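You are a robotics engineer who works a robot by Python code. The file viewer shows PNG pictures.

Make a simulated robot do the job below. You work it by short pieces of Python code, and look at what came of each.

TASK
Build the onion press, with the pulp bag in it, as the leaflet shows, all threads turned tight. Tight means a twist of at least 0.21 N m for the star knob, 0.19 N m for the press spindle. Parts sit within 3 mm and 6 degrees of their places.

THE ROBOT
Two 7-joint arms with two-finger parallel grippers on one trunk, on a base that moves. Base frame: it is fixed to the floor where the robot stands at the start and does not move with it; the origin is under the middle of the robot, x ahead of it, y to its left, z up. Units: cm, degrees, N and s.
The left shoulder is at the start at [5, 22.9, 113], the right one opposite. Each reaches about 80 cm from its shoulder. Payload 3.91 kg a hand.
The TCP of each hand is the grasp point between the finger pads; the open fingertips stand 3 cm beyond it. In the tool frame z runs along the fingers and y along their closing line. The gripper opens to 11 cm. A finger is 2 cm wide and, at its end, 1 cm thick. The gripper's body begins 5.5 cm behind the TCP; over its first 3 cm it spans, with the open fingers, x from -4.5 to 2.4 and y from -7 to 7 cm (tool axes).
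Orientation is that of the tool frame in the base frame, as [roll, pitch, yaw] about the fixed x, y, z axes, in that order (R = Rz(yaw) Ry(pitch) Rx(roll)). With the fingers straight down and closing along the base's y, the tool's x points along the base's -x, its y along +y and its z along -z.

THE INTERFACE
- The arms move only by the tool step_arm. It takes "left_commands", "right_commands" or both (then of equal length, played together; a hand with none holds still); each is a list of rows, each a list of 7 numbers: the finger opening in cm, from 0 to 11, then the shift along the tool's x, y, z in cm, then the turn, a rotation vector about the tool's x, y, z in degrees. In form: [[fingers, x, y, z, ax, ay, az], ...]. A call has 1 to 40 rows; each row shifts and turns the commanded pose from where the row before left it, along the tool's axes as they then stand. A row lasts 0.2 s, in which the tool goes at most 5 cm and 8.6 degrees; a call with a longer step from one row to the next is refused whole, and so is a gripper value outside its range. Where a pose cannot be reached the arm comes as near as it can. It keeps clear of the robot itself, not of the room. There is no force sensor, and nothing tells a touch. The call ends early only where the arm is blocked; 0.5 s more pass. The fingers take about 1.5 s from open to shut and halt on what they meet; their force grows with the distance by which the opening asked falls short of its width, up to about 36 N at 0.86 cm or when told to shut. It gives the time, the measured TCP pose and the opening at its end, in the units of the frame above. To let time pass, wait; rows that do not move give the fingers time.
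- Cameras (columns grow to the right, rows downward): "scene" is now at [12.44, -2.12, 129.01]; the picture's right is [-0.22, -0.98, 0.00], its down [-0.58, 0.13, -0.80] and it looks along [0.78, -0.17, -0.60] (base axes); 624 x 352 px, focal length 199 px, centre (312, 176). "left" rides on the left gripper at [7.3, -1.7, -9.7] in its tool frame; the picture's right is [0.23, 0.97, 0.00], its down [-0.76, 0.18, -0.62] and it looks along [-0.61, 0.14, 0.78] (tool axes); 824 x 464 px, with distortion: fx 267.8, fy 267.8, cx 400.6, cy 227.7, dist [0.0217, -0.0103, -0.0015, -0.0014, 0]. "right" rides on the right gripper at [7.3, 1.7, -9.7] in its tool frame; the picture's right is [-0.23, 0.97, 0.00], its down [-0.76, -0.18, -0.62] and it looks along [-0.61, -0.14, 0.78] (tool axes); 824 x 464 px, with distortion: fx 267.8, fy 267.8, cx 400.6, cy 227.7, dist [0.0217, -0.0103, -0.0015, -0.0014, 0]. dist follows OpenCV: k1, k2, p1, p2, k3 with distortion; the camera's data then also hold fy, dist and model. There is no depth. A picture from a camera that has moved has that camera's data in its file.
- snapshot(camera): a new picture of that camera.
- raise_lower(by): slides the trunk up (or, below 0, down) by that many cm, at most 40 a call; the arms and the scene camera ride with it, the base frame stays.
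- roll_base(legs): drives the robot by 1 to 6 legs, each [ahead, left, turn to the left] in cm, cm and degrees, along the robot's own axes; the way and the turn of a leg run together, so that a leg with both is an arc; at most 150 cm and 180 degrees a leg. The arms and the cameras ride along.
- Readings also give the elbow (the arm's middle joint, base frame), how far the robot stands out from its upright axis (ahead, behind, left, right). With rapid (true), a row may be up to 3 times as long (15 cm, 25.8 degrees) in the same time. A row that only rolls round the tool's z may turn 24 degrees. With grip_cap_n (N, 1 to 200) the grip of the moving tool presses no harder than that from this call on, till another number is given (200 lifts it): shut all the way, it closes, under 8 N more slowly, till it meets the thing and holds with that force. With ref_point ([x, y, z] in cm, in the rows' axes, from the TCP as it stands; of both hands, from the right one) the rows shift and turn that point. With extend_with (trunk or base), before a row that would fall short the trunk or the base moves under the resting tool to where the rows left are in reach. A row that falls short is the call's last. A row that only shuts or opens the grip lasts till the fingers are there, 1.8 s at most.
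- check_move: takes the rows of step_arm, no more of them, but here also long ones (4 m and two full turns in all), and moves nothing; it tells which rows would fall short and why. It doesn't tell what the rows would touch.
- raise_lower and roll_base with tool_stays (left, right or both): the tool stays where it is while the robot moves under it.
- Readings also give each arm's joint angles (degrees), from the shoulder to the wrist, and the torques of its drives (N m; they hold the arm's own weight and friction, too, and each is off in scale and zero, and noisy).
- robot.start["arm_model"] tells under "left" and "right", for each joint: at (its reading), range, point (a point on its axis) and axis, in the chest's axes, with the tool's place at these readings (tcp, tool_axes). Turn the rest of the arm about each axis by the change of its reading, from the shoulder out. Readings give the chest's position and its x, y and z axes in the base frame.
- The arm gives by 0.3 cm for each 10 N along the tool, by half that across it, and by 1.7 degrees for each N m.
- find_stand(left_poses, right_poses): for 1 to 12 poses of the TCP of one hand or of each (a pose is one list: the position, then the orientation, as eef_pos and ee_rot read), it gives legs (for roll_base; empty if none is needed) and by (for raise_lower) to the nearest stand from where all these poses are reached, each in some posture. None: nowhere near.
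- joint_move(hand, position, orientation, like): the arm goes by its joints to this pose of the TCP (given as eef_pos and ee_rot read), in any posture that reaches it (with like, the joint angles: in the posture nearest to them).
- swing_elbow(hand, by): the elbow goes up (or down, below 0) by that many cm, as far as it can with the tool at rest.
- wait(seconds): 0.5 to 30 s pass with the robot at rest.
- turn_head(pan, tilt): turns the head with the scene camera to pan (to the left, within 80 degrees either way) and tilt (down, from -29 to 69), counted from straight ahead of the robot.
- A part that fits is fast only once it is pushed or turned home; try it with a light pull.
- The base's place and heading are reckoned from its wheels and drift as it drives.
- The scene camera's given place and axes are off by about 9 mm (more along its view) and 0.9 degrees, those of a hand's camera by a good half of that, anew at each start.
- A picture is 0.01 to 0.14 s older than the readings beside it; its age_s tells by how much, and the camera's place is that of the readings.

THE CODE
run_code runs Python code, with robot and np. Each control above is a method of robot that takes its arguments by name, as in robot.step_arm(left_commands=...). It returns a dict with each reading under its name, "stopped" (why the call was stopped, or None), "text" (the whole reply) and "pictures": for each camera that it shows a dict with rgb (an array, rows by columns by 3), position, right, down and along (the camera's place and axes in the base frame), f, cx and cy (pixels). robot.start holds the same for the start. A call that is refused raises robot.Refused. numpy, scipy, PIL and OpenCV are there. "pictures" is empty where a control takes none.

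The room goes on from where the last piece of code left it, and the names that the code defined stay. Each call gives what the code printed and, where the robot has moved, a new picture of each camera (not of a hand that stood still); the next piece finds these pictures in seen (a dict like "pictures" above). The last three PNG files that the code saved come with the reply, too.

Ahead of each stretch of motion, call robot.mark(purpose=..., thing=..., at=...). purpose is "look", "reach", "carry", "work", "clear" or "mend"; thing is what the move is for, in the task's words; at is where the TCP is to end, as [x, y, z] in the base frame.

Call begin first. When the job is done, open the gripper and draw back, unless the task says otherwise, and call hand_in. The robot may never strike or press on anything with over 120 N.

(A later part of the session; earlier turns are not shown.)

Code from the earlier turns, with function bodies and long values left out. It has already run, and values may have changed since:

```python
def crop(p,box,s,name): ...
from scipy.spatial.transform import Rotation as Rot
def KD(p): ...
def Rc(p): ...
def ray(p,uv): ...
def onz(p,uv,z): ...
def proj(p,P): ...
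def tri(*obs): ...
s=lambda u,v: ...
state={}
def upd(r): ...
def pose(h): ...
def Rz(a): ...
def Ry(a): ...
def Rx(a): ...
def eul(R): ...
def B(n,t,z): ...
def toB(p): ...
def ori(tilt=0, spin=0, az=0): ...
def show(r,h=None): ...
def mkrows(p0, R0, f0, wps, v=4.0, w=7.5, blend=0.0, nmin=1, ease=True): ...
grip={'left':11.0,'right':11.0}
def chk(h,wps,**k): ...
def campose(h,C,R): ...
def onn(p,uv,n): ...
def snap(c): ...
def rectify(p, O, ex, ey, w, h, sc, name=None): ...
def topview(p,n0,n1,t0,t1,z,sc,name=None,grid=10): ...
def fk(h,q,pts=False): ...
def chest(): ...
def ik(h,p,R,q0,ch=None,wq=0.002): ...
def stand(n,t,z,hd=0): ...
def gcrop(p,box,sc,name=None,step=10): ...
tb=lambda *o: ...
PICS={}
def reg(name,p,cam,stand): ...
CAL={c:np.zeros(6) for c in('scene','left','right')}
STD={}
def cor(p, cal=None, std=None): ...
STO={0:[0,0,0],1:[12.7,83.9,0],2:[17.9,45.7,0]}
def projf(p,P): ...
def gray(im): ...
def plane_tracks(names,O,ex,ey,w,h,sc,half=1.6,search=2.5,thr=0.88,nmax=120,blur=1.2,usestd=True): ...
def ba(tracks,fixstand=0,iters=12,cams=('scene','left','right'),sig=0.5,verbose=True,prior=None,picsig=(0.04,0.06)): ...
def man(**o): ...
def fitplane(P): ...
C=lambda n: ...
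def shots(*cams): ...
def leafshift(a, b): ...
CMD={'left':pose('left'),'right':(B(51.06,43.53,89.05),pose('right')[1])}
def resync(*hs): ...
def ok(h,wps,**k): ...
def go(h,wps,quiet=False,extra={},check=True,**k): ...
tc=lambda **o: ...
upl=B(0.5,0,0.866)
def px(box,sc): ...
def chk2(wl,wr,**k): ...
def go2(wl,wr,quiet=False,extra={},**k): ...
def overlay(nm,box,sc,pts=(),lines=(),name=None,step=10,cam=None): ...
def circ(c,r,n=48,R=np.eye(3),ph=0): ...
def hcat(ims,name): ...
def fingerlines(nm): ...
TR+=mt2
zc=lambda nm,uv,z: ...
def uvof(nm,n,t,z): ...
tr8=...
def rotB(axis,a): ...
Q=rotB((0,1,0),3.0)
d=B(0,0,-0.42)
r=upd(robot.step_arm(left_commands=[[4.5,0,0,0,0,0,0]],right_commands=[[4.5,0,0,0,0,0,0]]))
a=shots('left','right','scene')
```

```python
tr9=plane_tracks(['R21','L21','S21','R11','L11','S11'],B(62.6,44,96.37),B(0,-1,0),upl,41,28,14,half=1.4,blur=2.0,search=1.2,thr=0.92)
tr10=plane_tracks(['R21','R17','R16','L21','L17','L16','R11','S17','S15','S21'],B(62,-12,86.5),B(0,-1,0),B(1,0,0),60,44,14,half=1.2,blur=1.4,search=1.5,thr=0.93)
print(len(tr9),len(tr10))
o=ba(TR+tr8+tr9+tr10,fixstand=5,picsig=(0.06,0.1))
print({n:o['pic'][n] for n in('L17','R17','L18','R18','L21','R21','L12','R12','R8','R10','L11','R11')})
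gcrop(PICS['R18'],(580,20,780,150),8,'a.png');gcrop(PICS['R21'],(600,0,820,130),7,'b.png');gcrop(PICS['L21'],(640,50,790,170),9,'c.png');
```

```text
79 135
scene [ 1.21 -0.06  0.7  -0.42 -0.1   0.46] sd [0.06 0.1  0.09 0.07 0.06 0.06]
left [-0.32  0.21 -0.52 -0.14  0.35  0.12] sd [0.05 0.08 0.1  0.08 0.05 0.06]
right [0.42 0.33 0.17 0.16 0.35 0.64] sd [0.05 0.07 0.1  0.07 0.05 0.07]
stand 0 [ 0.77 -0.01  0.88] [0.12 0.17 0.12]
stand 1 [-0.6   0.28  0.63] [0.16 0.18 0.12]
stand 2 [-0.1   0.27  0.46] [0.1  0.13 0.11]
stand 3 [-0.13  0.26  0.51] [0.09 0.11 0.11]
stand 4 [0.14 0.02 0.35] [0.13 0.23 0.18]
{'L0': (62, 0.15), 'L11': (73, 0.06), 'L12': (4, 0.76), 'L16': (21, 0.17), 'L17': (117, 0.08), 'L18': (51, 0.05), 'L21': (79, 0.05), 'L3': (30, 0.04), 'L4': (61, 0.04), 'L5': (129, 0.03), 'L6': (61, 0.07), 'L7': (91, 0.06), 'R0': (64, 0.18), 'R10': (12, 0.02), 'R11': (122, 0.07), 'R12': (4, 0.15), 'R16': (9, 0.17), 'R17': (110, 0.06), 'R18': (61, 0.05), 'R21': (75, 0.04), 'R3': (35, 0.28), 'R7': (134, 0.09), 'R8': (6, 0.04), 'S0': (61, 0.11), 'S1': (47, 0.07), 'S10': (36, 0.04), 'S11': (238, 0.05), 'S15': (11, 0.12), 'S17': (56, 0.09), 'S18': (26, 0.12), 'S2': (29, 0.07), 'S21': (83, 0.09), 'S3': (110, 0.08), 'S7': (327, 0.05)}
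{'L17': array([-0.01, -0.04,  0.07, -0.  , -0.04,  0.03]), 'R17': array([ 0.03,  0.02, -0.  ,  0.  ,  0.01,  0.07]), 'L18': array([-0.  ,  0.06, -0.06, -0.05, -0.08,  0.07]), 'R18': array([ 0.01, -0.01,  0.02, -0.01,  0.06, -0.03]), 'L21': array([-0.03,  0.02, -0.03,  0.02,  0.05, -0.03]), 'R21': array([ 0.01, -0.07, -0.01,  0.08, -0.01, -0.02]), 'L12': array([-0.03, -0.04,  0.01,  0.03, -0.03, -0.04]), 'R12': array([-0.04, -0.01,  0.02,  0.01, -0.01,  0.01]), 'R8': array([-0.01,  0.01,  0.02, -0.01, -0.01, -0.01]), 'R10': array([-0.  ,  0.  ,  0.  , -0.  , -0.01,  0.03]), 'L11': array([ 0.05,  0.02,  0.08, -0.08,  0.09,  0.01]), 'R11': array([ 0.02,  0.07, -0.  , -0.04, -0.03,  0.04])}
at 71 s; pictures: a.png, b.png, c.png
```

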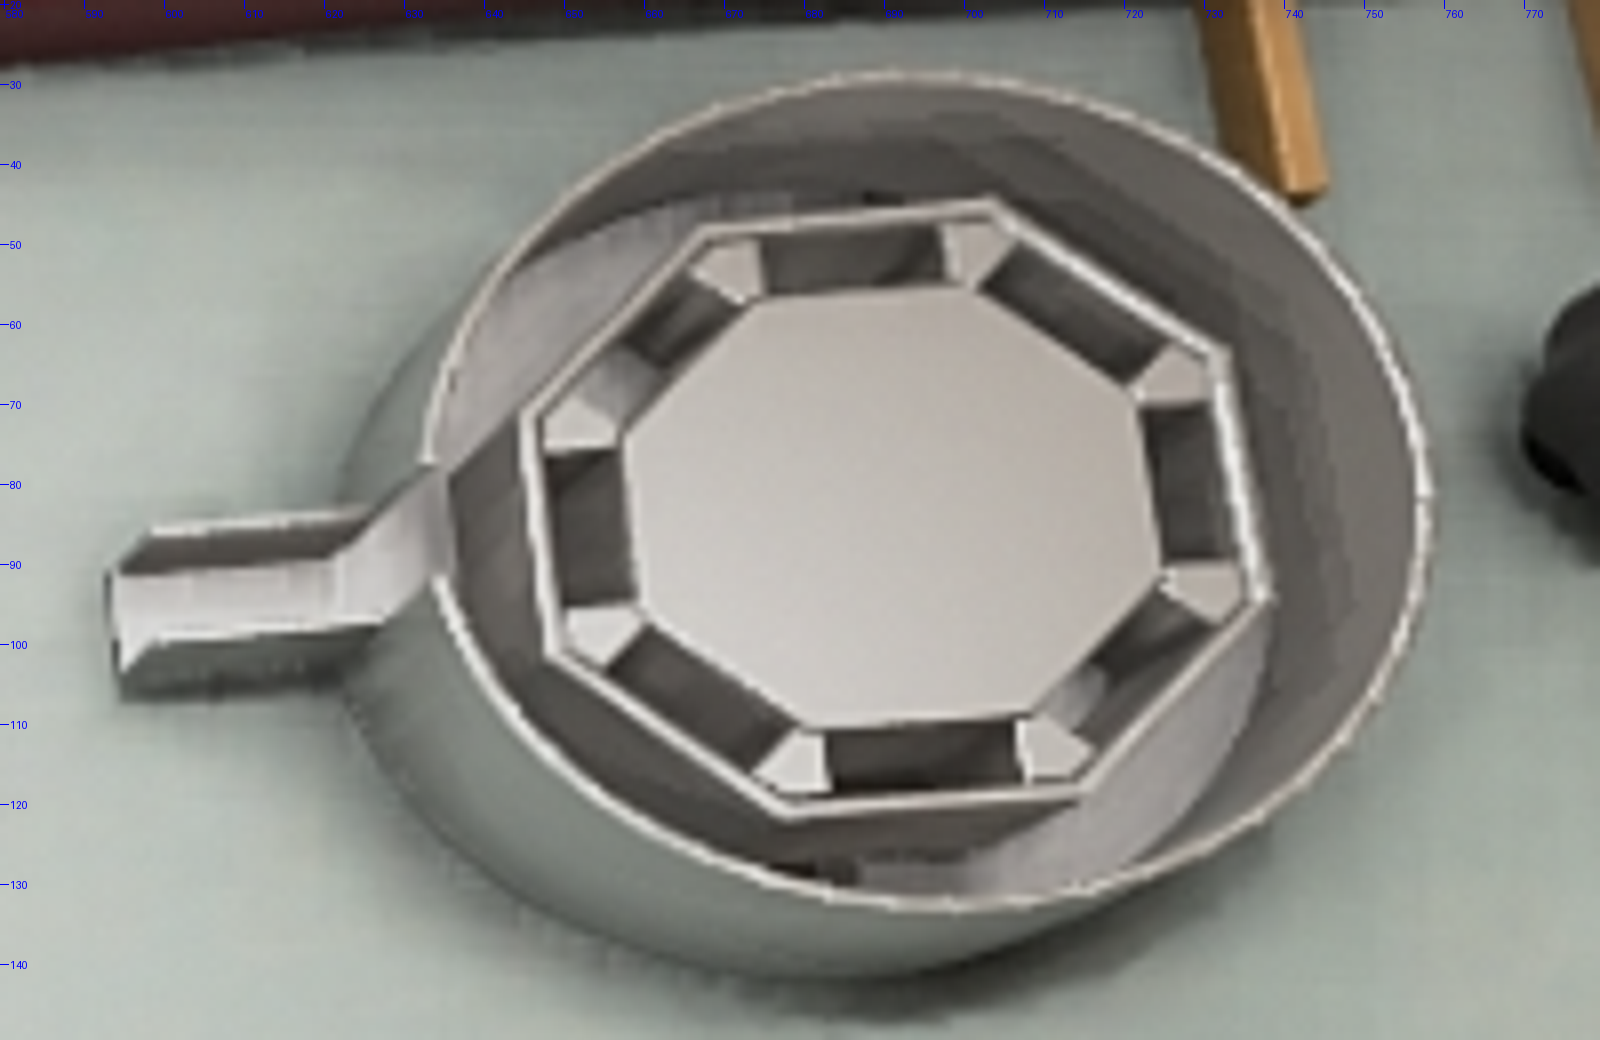

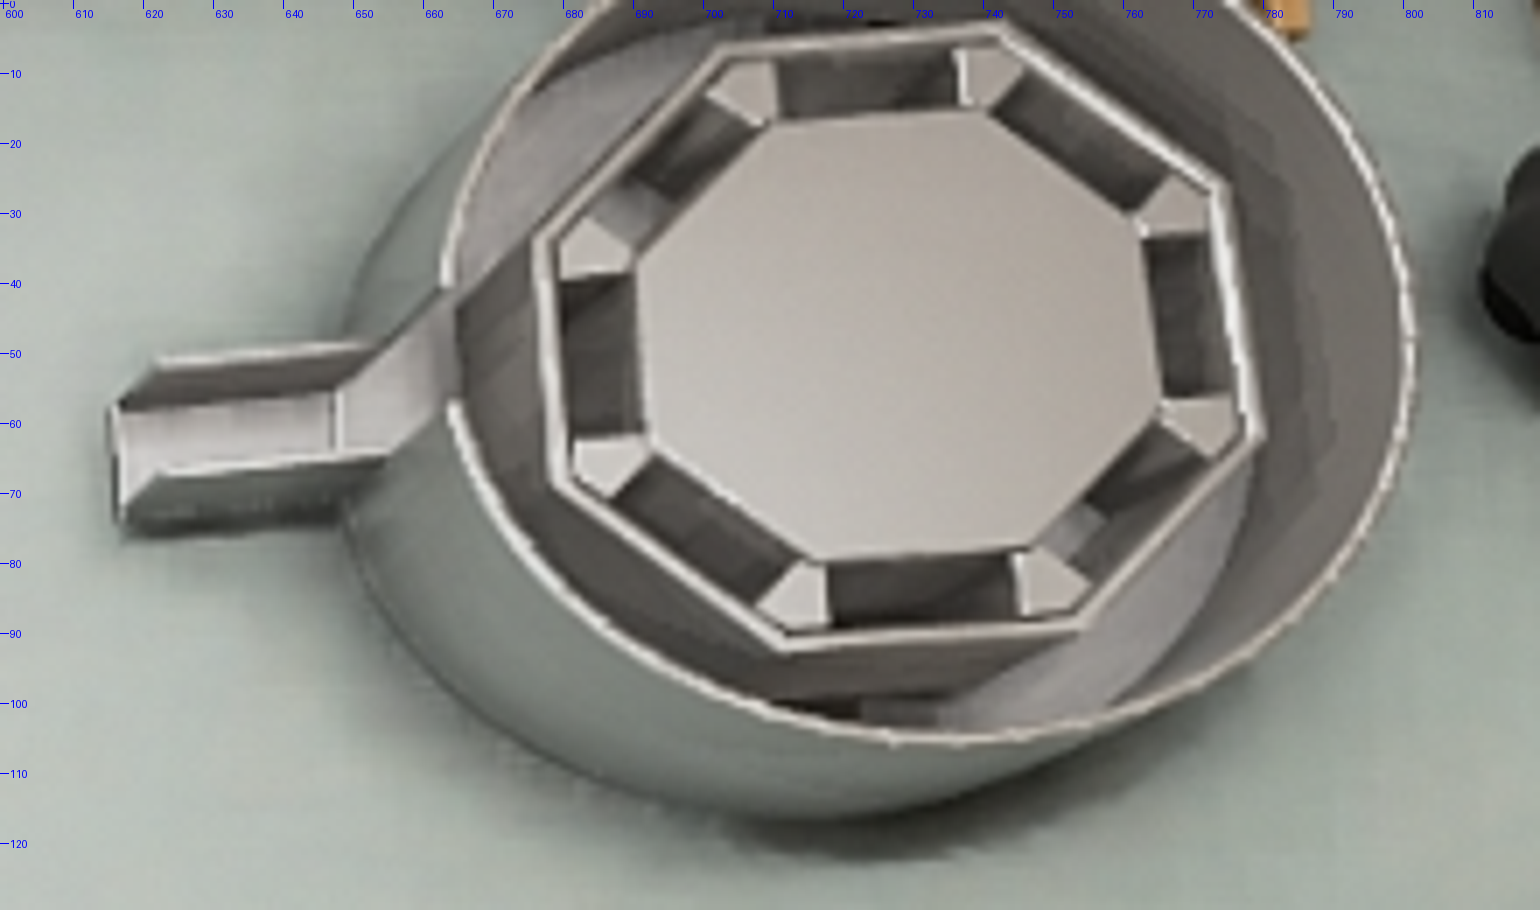

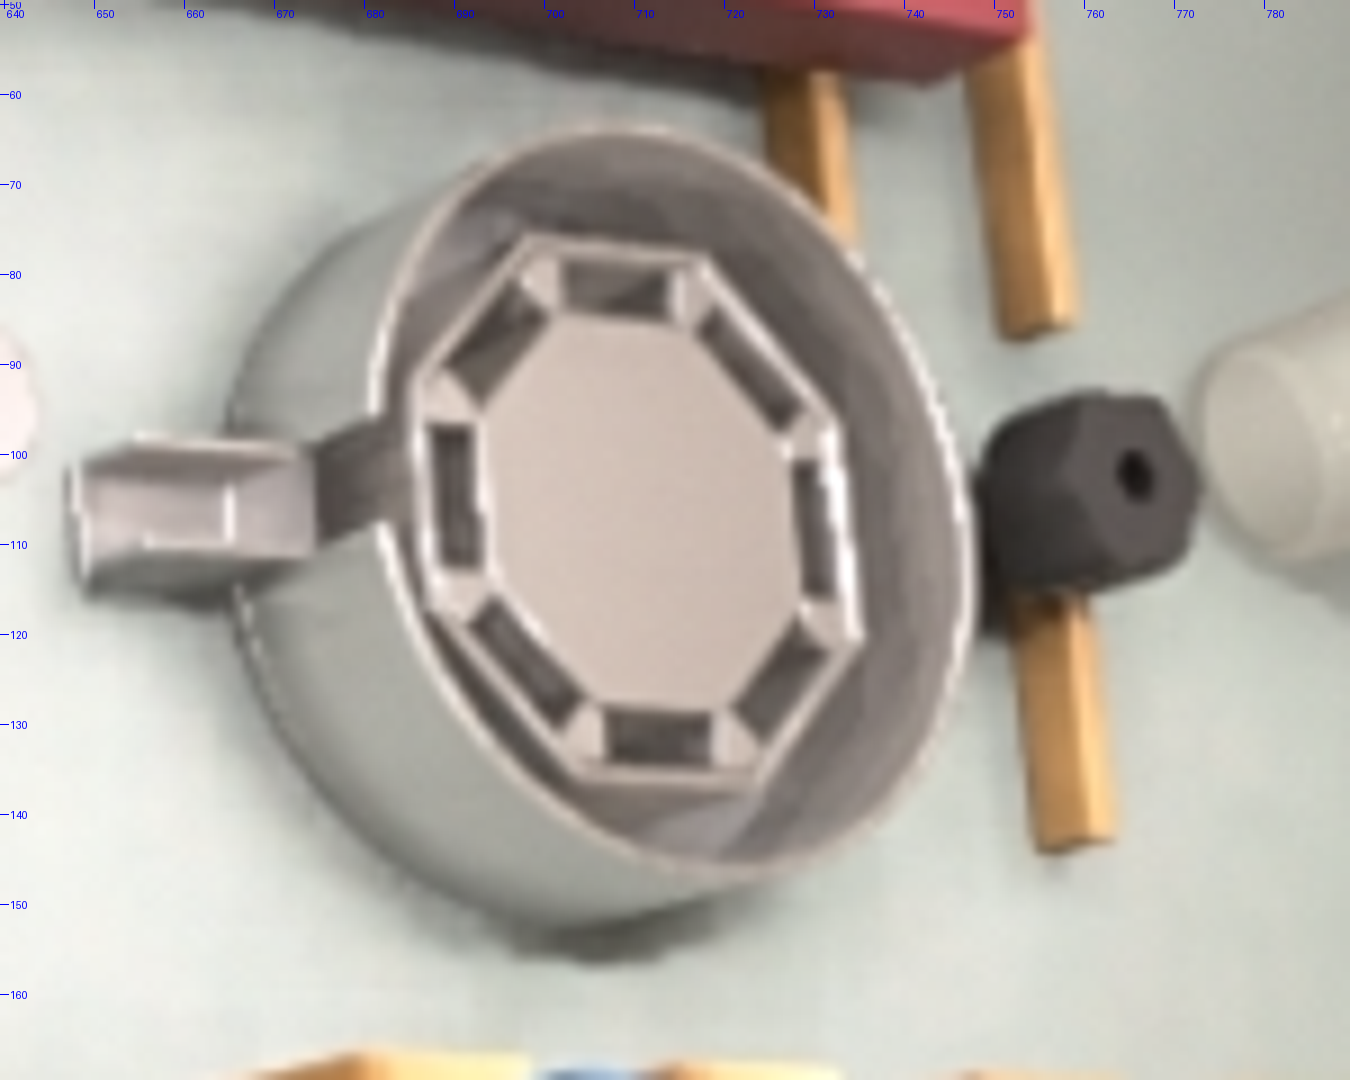

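```python
TR+=tr8+tr9+tr10
CAL.update(o['cal']);STD.clear();STD.update(o['std'])
a_=px((580,20),8);b_=px((600,0),7);c_=px((640,50),9)
oc18=[(705,227),(993,200),(1229,350),(1272,598),(1085,793),(785,820),(547,653),(521,412)]
oc21=[(720,47),(1000,22),(1228,183),(1263,437),(1083,629),(783,653),(553,486),(533,237)]
ocl=[(528,234),(705,255),(836,420),(863,640),(757,793),(575,782),(428,605),(411,375)]
PP=[]
for i in range(8):
    x=tc(R18=a_(*oc18[i]),R21=b_(*oc21[i]),L21=c_(*ocl[i]));PP.append(x[0]);print(x)
PP=np.array(PP);print(PP.mean(0),np.linalg.norm(PP[:,:2]-PP.mean(0)[:2],axis=1))
print('rim notch',tc(R18=a_(428,463),R21=b_(446,288),L21=c_(375,415)),tc(R18=a_(437,577),R21=b_(453,402),L21=c_(383,525)))
print('spout tip',tc(R18=a_(150,527),R21=b_(158,360),L21=c_(133,435)),tc(R18=a_(120,672),R21=b_(118,520),L21=c_(85,590)))
print('inner',tc(R18=a_(762,296),R21=b_(778,121),L21=c_(560,313)))
zt=PP.mean(0)[2]
hcat([topview(C('R18'),58,73,-14,4,zt,44,None,1),topview(C('L21'),58,73,-14,4,zt,44,None,1)],'a.png')
topview(C('R17'),42,82,-42,16,86,27,'b.png',5);topview(C('R16'),42,82,-46,12,86,27,'c.png',5);
```

```text
(array([69.77, -3.93, 87.57]), [0.03, 0.06, 0.03])
(array([69.78, -7.45, 87.63]), [0.03, 0.04, 0.01])
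(array([ 67.45, -10.24,  87.45]), [0.05, 0.06, 0.0])
(array([ 63.75, -10.14,  87.59]), [0.07, 0.07, 0.0])
(array([61.12, -7.59, 87.64]), [0.09, 0.05, 0.05])
(array([61.09, -4.15, 87.5 ]), [0.04, 0.04, 0.0])
(array([63.66, -1.47, 87.53]), [0.05, 0.07, 0.02])
(array([67.25, -1.43, 87.54]), [0.03, 0.07, 0.04])
[65.48 -5.8  87.56] [4.67 4.6  4.86 4.67 4.71 4.69 4.7  4.71]
rim notch (array([66.2 ,  0.15, 88.12]), [0.06, 0.07, 0.01]) (array([64.5 ,  0.21, 88.17]), [0.06, 0.04, 0.03])
spout tip (array([66.29,  3.04, 86.97]), [0.07, 0.06, 0.01]) (array([64.26,  3.32, 86.45]), [0.2, 0.05, 0.16])
inner (array([68.65, -4.58, 87.52]), [0.08, 0.05, 0.03])
at 71 s; pictures: a.png, b.png, c.png
```

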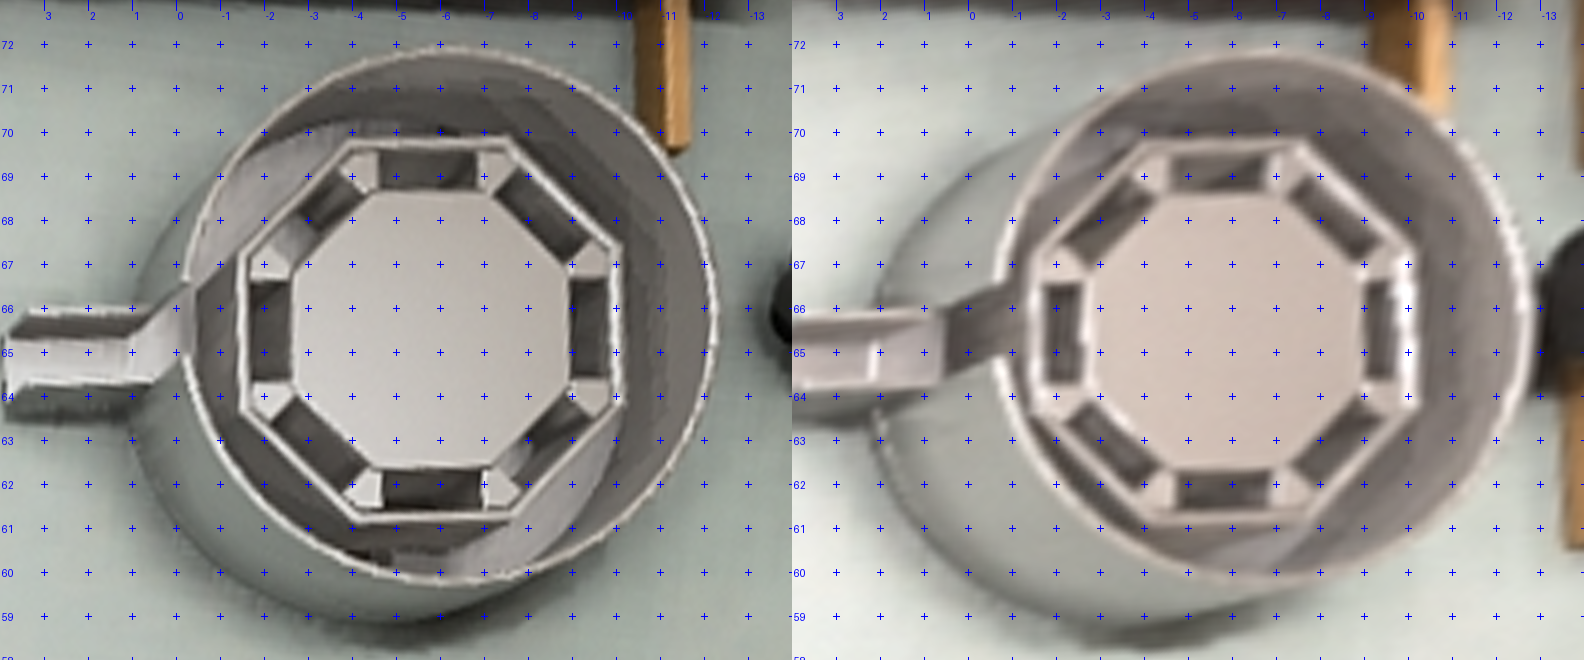

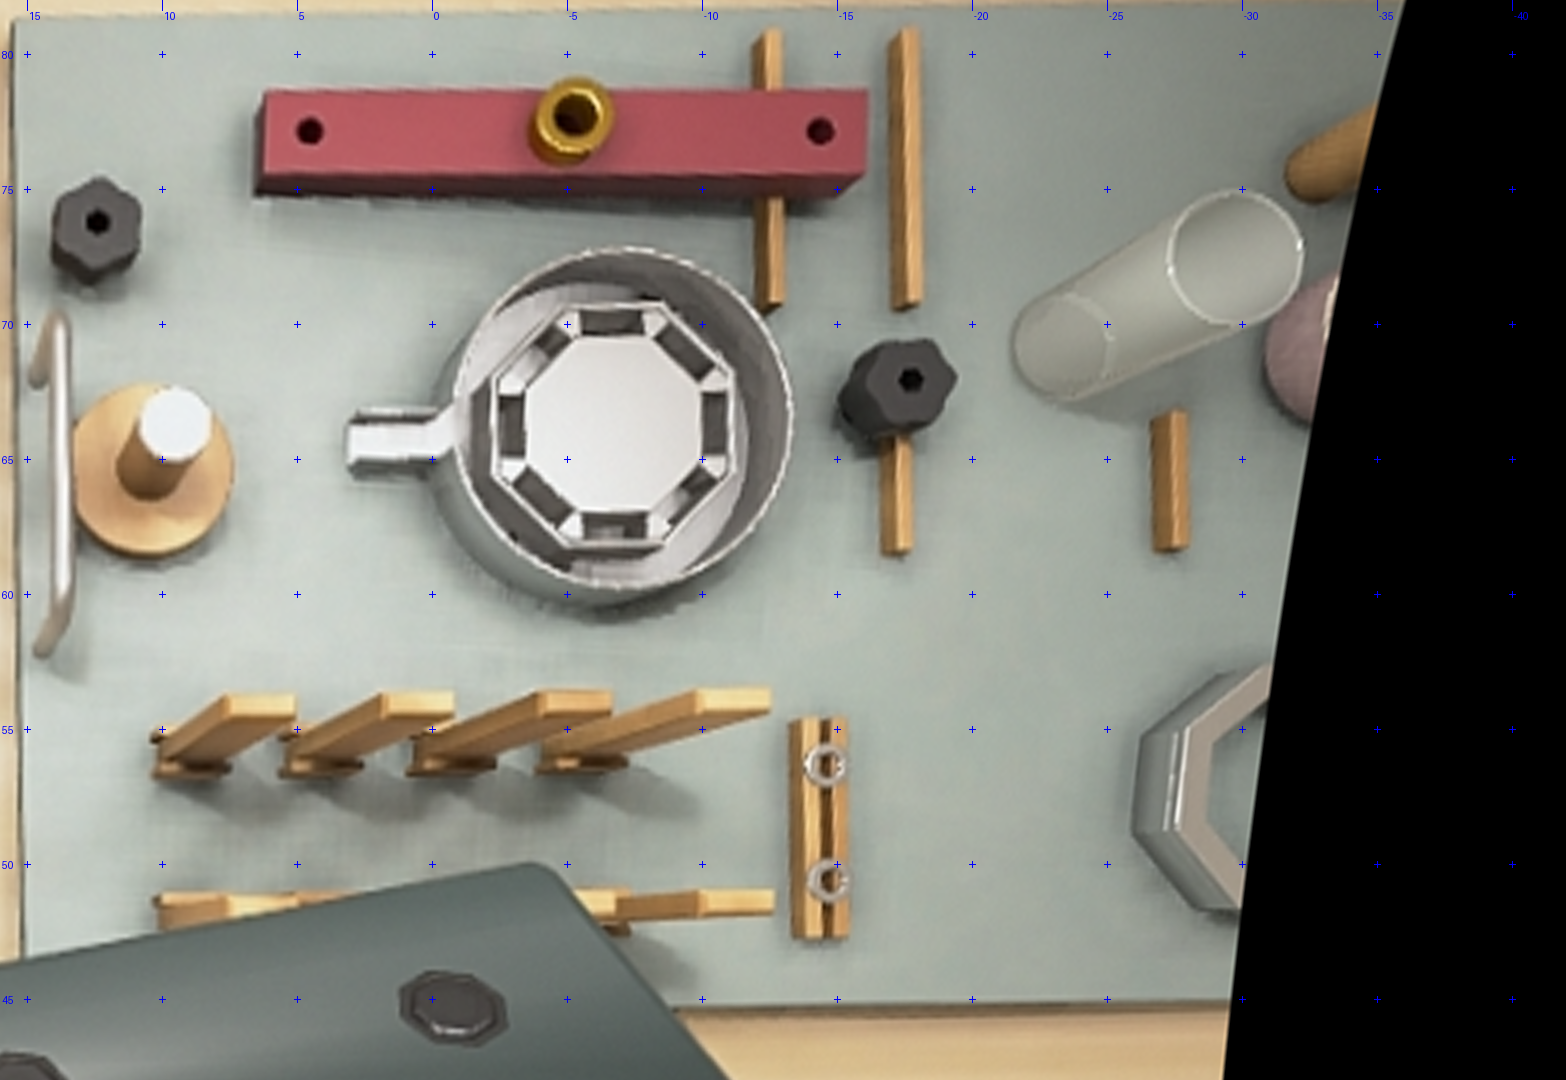

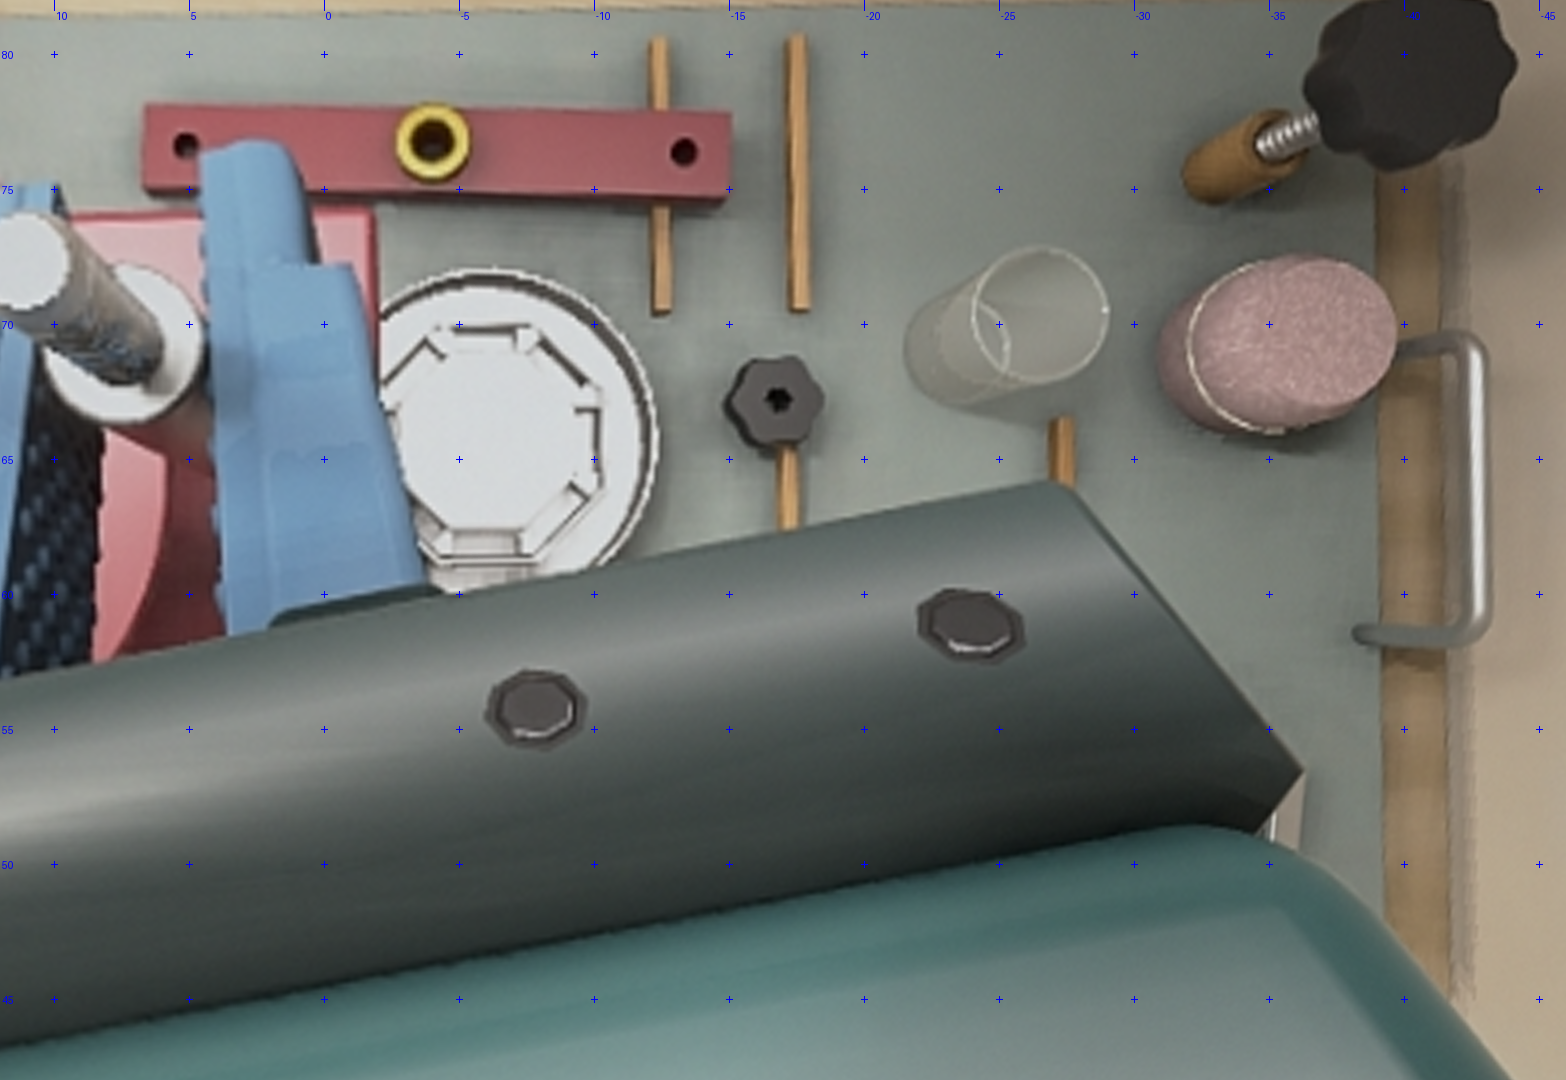

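```python
D=B(17.5,-18.1,0)
Robs=ori(78,105,-75); Tobs=B(42.5,51,105.5)
wl=[(CMD['left'][0]-7*CMD['left'][1][:,2],CMD['left'][1],6),(B(33,54,109),ori(60,140,-40),9),(Tobs-D,Robs,11)]
wr=[(CMD['right'][0]-7*CMD['right'][1][:,2],CMD['right'][1],5),(B(41,12,111),ori(25,185,5),6),(B(60,-19,109)-D,ori(10,180),6.2)]
print(chk2(wl,wr,blend=2)[2])
print(ik('left',*wl[-1][:2],state['left_joint angles']),ik('right',*wr[-1][:2],state['right_joint angles']))
robot.mark(purpose="reach",thing="glass",at=list(B(68,-23.3,91.5)))
r=go2(wl,wr,blend=2)
print(r['stands out'],r['chest position'])
```

```text
every row is in reach
(array([   8.75,  114.02,  -47.98,  104.01, -164.  ,  -75.36,   50.89]), 0.003970117495796864, array([ -2.74,  82.78, 128.46]), array([ 20.18,  87.04, 109.46])) (array([101.54,  60.04, -86.08,  97.41, -88.62,  95.16,  37.89]), 0.000673694837838494, array([ 15.25, -17.67, 120.69]), array([ 39.2 ,  -0.9 , 127.71]))
t 74.5 stopped None
left pos [36.89, 63.48, 105.74] B [ 24.82  69.1  105.74] rot [-179.9, -78.2, -85.5] gap 10.85 q [132.0, 113.4, -131.3, 103.8, -27.7, 80.2, -85.8] tau [3.09, -7.9, 7.04, 2.68, 0.93, -0.16, -0.05] elbowB [ -9.71  82.5  108.97]
right pos [41.64, -8.55, 108.82] B [ 42.5   -0.89 108.82] rot [-179.8, -9.9, -10.8] gap 6.1 q [103.2, 60.2, -88.9, 97.5, -87.8, 93.5, 38.3] tau [9.92, -1.49, 5.21, -0.06, -0.27, -0.25, -0.1] elbowB [ 14.86 -17.85 121.  ]
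  err B [-0.18 -0.    0.24] [0.   0.2  0.02]
  err B [-0.    0.01 -0.18] [ 0.13 -0.1   0.39]
[57.2, 29.5, 60.7, 55.0] [-1.29, 31.68, 117.23]
at 75 s; pictures: scene, right, left
```

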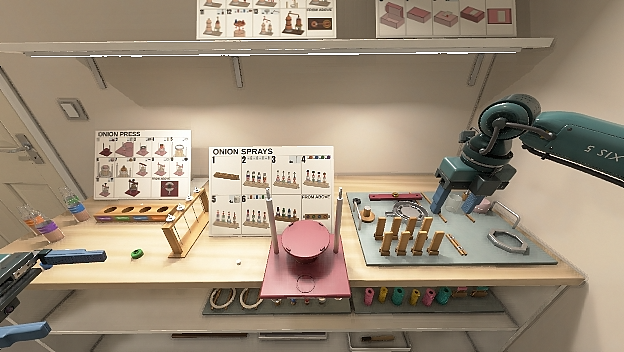

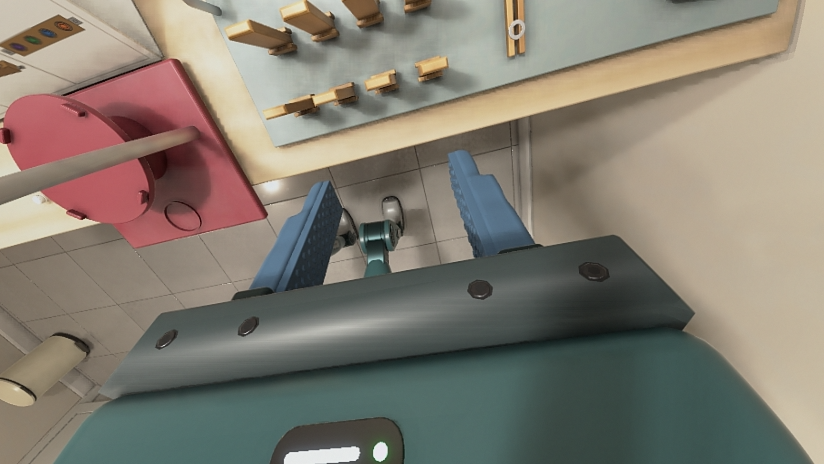

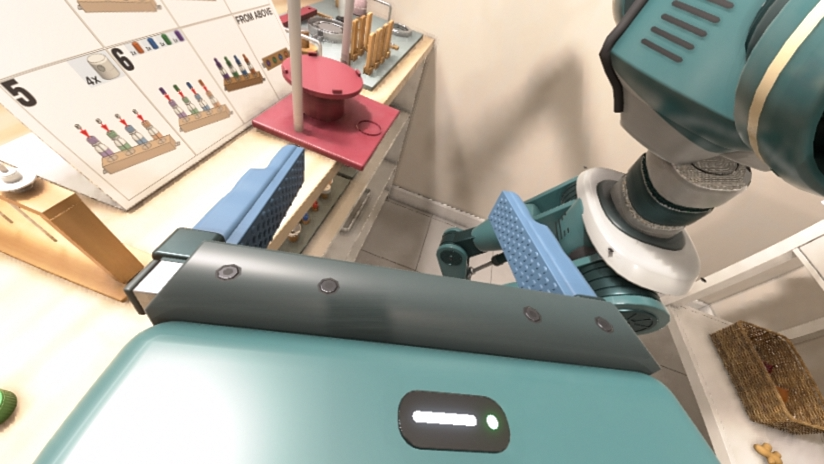

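```python
a=shots('left','right','scene')
r=upd(robot.swing_elbow(hand='right',by=12)); show(r,'right'); print(r['stands out'])
r=upd(robot.roll_base(legs=[[17.6,-16.3,0]])); show(r); resync()
STAND=6;STO[6]=r['robot x, y, heading'][:2]+[0]
print(r['robot x, y, heading'],toB(r['chest position']),r['stands out'])
r=upd(robot.turn_head(pan=0,tilt=42))
a=shots('left','right','scene')
```

```text
shots ['L22', 'R22', 'S22']
t 76.2 stopped None
right pos [41.65, -8.54, 108.85] B [ 42.51  -0.88 108.85] rot [-179.8, -10.0, -10.8] gap 6.1 q [142.6, 48.0, -144.7, 97.3, -63.8, 68.4, 31.7] tau [9.62, -5.4, 4.43, -2.97, -0.08, -0.19, -0.06] elbowB [ 12.62 -14.14 133.14]
[57.2, 29.5, 60.7, 52.6]
t 78.6 stopped None
left pos [51.48, 44.44, 105.59] B [ 42.61  53.   105.59] rot [-180.0, -78.1, -85.3] gap 10.85 q [132.0, 113.3, -130.8, 104.0, -27.7, 80.1, -85.3] tau [3.62, -6.8, 6.61, 2.47, 1.03, -0.11, -0.09] elbowB [  7.74  67.08 108.54]
right pos [56.16, -27.42, 108.87] B [ 60.19 -16.83 108.87] rot [-179.7, -10.0, -10.7] gap 6.1 q [142.5, 48.2, -144.5, 97.3, -63.9, 68.5, 31.8] tau [10.38, -5.6, 4.56, -2.58, -0.13, -0.19, -0.05] elbowB [ 30.56 -30.28 133.04]
[13.22, 12.77, -10.0] [ 10.64  14.92 117.07] [57.2, 29.5, 60.7, 52.6]
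shots ['L23', 'R23', 'S23']
at 80 s; pictures: scene, right, left
```

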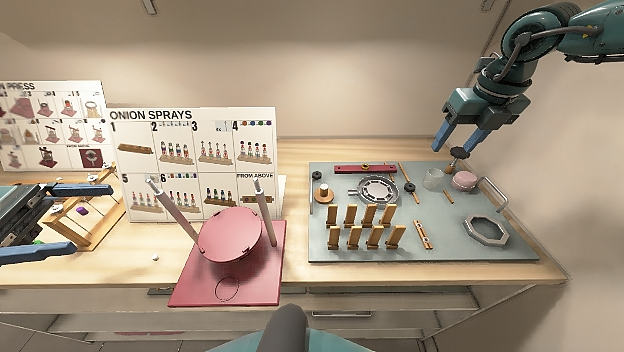

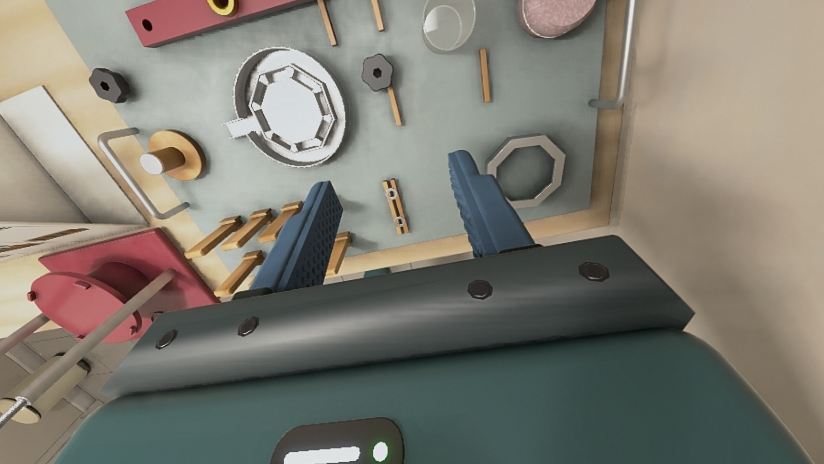

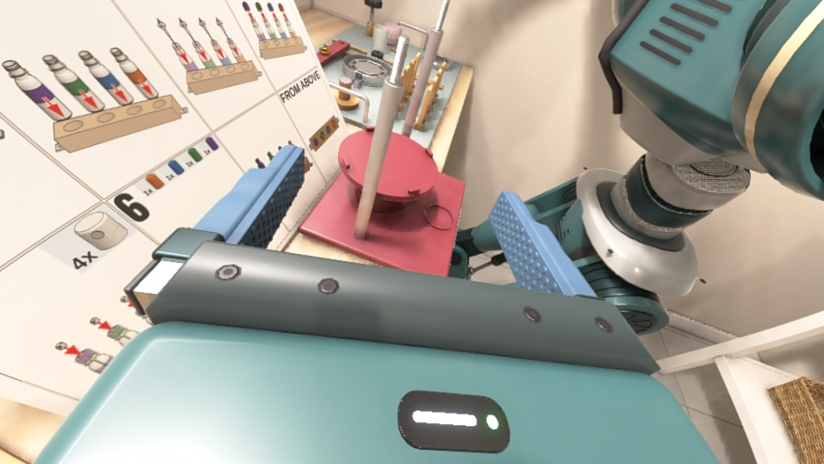

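```python
STD[5]=np.zeros(3)
tr11=plane_tracks(['L23','L22','S23','S22','R22','R21','L21'],B(62.6,44,96.37),B(0,-1,0),upl,41,28,14,half=1.4,blur=2.0,search=1.2,thr=0.92)
tr12=plane_tracks(['R23','R17','R21','S23','R22','R16','S22'],B(62,-12,86.5),B(0,-1,0),B(1,0,0),60,44,14,half=1.2,blur=1.4,search=1.5,thr=0.93)
print(len(tr11),len(tr12))
TR+=tr11+tr12
def recal(extra=(),verbose=True):
    o=ba(TR+list(extra),fixstand=STAND,picsig=(0.05,0.08),verbose=False,iters=9)
    CAL.update(o['cal']);STD.clear();STD.update(o['std'])
    if verbose: print(CAL,STD)
    return o
o=recal()
print({n:(len(o['res'][n]),o['pic'][n]) for n in('L23','R23','S23','L22','R22')})
hcat([topview(C('L23'),33,57,19,46,86.15,28,None,2),topview(C('R22'),33,57,19,46,86.15,28,None,2)],'a.png')
hcat([topview(C('S23'),33,57,19,46,86.15,28,None,2),topview(C('R23'),60,84,-40,-13,85.8,28,None,2)],'b.png')
hcat([gcrop(PICS['L23'],(325,110,475,240),5.5),gcrop(PICS['R22'],(0,80,210,240),4)],'c.png')
```

```text
87 51
{'scene': array([ 1.22, -0.09,  0.69, -0.42, -0.11,  0.47]), 'left': array([-0.31,  0.27, -0.55, -0.1 ,  0.38,  0.13]), 'right': array([0.41, 0.37, 0.13, 0.2 , 0.36, 0.65])} {0: array([0.82, 0.  , 0.94]), 1: array([-0.63,  0.27,  0.68]), 2: array([-0.1 ,  0.33,  0.52]), 3: array([-0.13,  0.33,  0.56]), 4: array([0.2 , 0.12, 0.41]), 5: array([0.03, 0.03, 0.07])}
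{'L23': (48, array([-0.02,  0.04,  0.04, -0.04, -0.01, -0.07])), 'R23': (6, array([ 0.01,  0.  ,  0.01, -0.02,  0.03,  0.  ])), 'S23': (72, array([ 0.  , -0.01, -0.01,  0.03,  0.02,  0.04])), 'L22': (49, array([ 0.05, -0.  ,  0.  ,  0.02,  0.11,  0.07])), 'R22': (6, array([ 0.01, -0.01, -0.01,  0.02, -0.01,  0.03]))}
at 80 s; pictures: a.png, b.png, c.png
```

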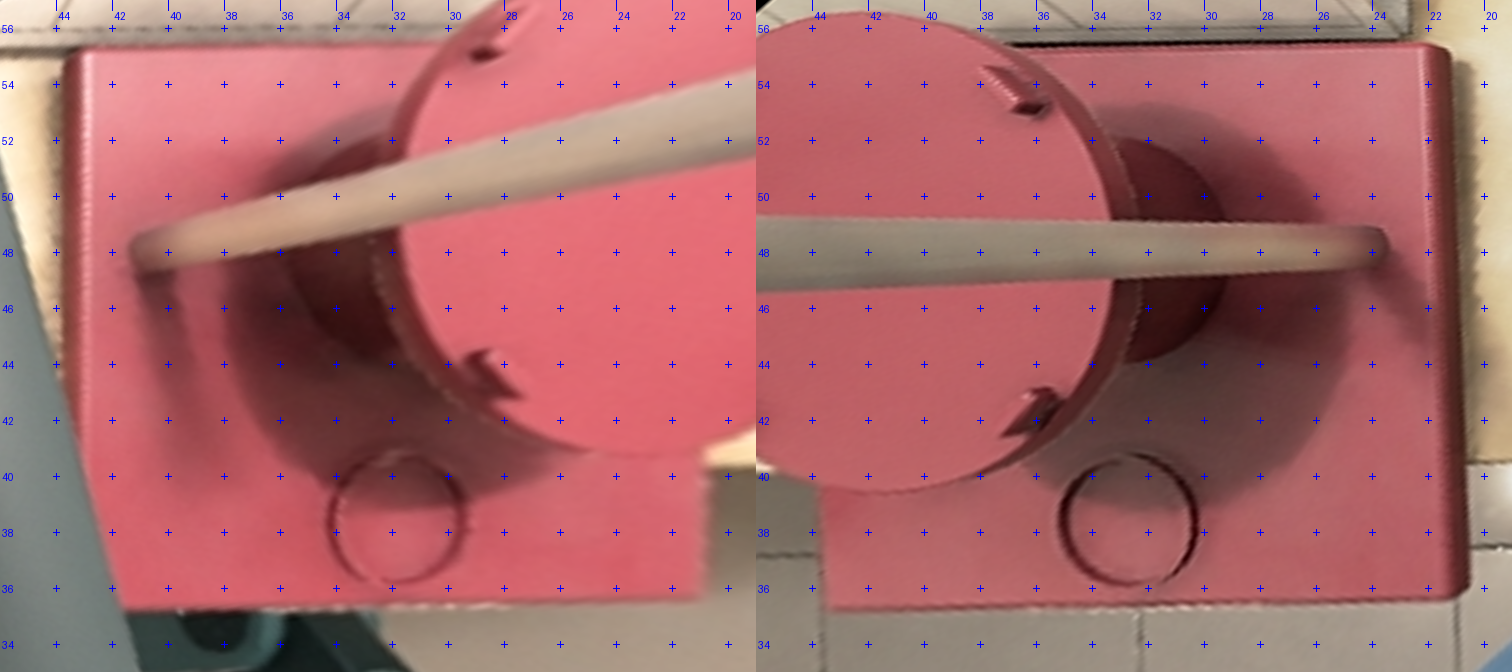

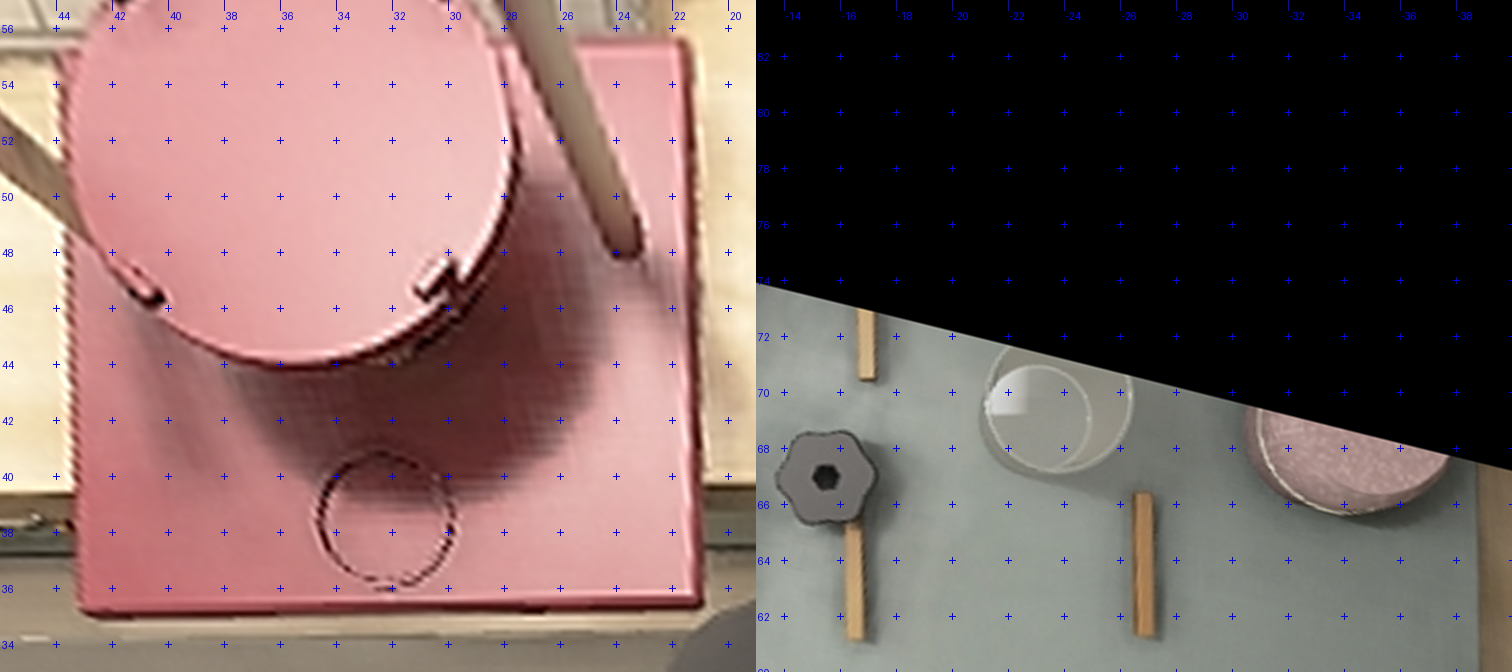

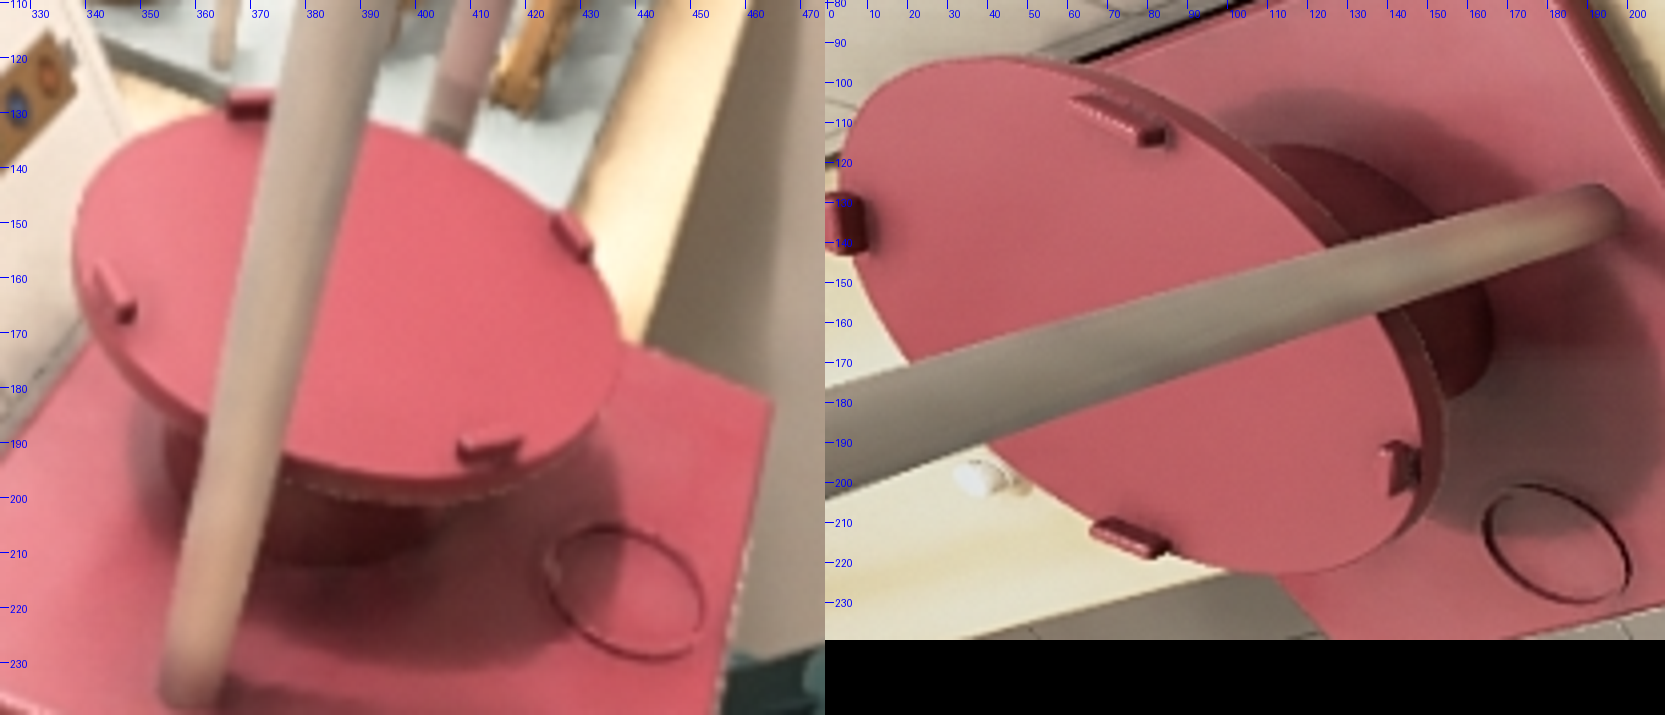

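```python
g_=tc(R17=uvof('R17',72.45,-29.8,86),R16=uvof('R16',70.3,-26.5,86));print('rim',g_)
GP=np.array([69.05,-23.0])
robot.mark(purpose="reach",thing="glass",at=list(B(*GP,91.3)))
r=go('right',[(B(GP[0]-1.5,GP[1]+0.8,100.5),ori(2,180),6.2),(B(*GP,96.5),ori(0,180),6.2)],blend=1)
print(r['stands out'])
a=shots('right')
overlay(a[0],(280,40,540,240),5,lines=[circ(B(*GP,85.8),1.92),circ(B(*GP,g_[0][2]),2.15)]+fingerlines(a[0]),name='a.png');
```

```text
rim (array([ 69.06, -23.34,  91.57]), [0.07, 0.07])
t 81.4 stopped None
right pos [63.8, -35.19, 96.59] B [ 69.1  -23.09  96.59] rot [-179.7, 0.1, -10.4] gap 6.1 q [104.5, 40.9, -124.5, 57.4, -66.6, 76.0, 10.6] tau [13.4, -2.1, 3.8, -1.71, -0.02, -0.09, -0.08] elbowB [ 39.99 -26.79 121.93]
  err B [ 0.05 -0.09  0.09] [ 0.3 -0.1  0. ]
[68.2, 29.5, 60.7, 49.0]
shots ['R24']
at 81 s; pictures: scene, right, a.png
```

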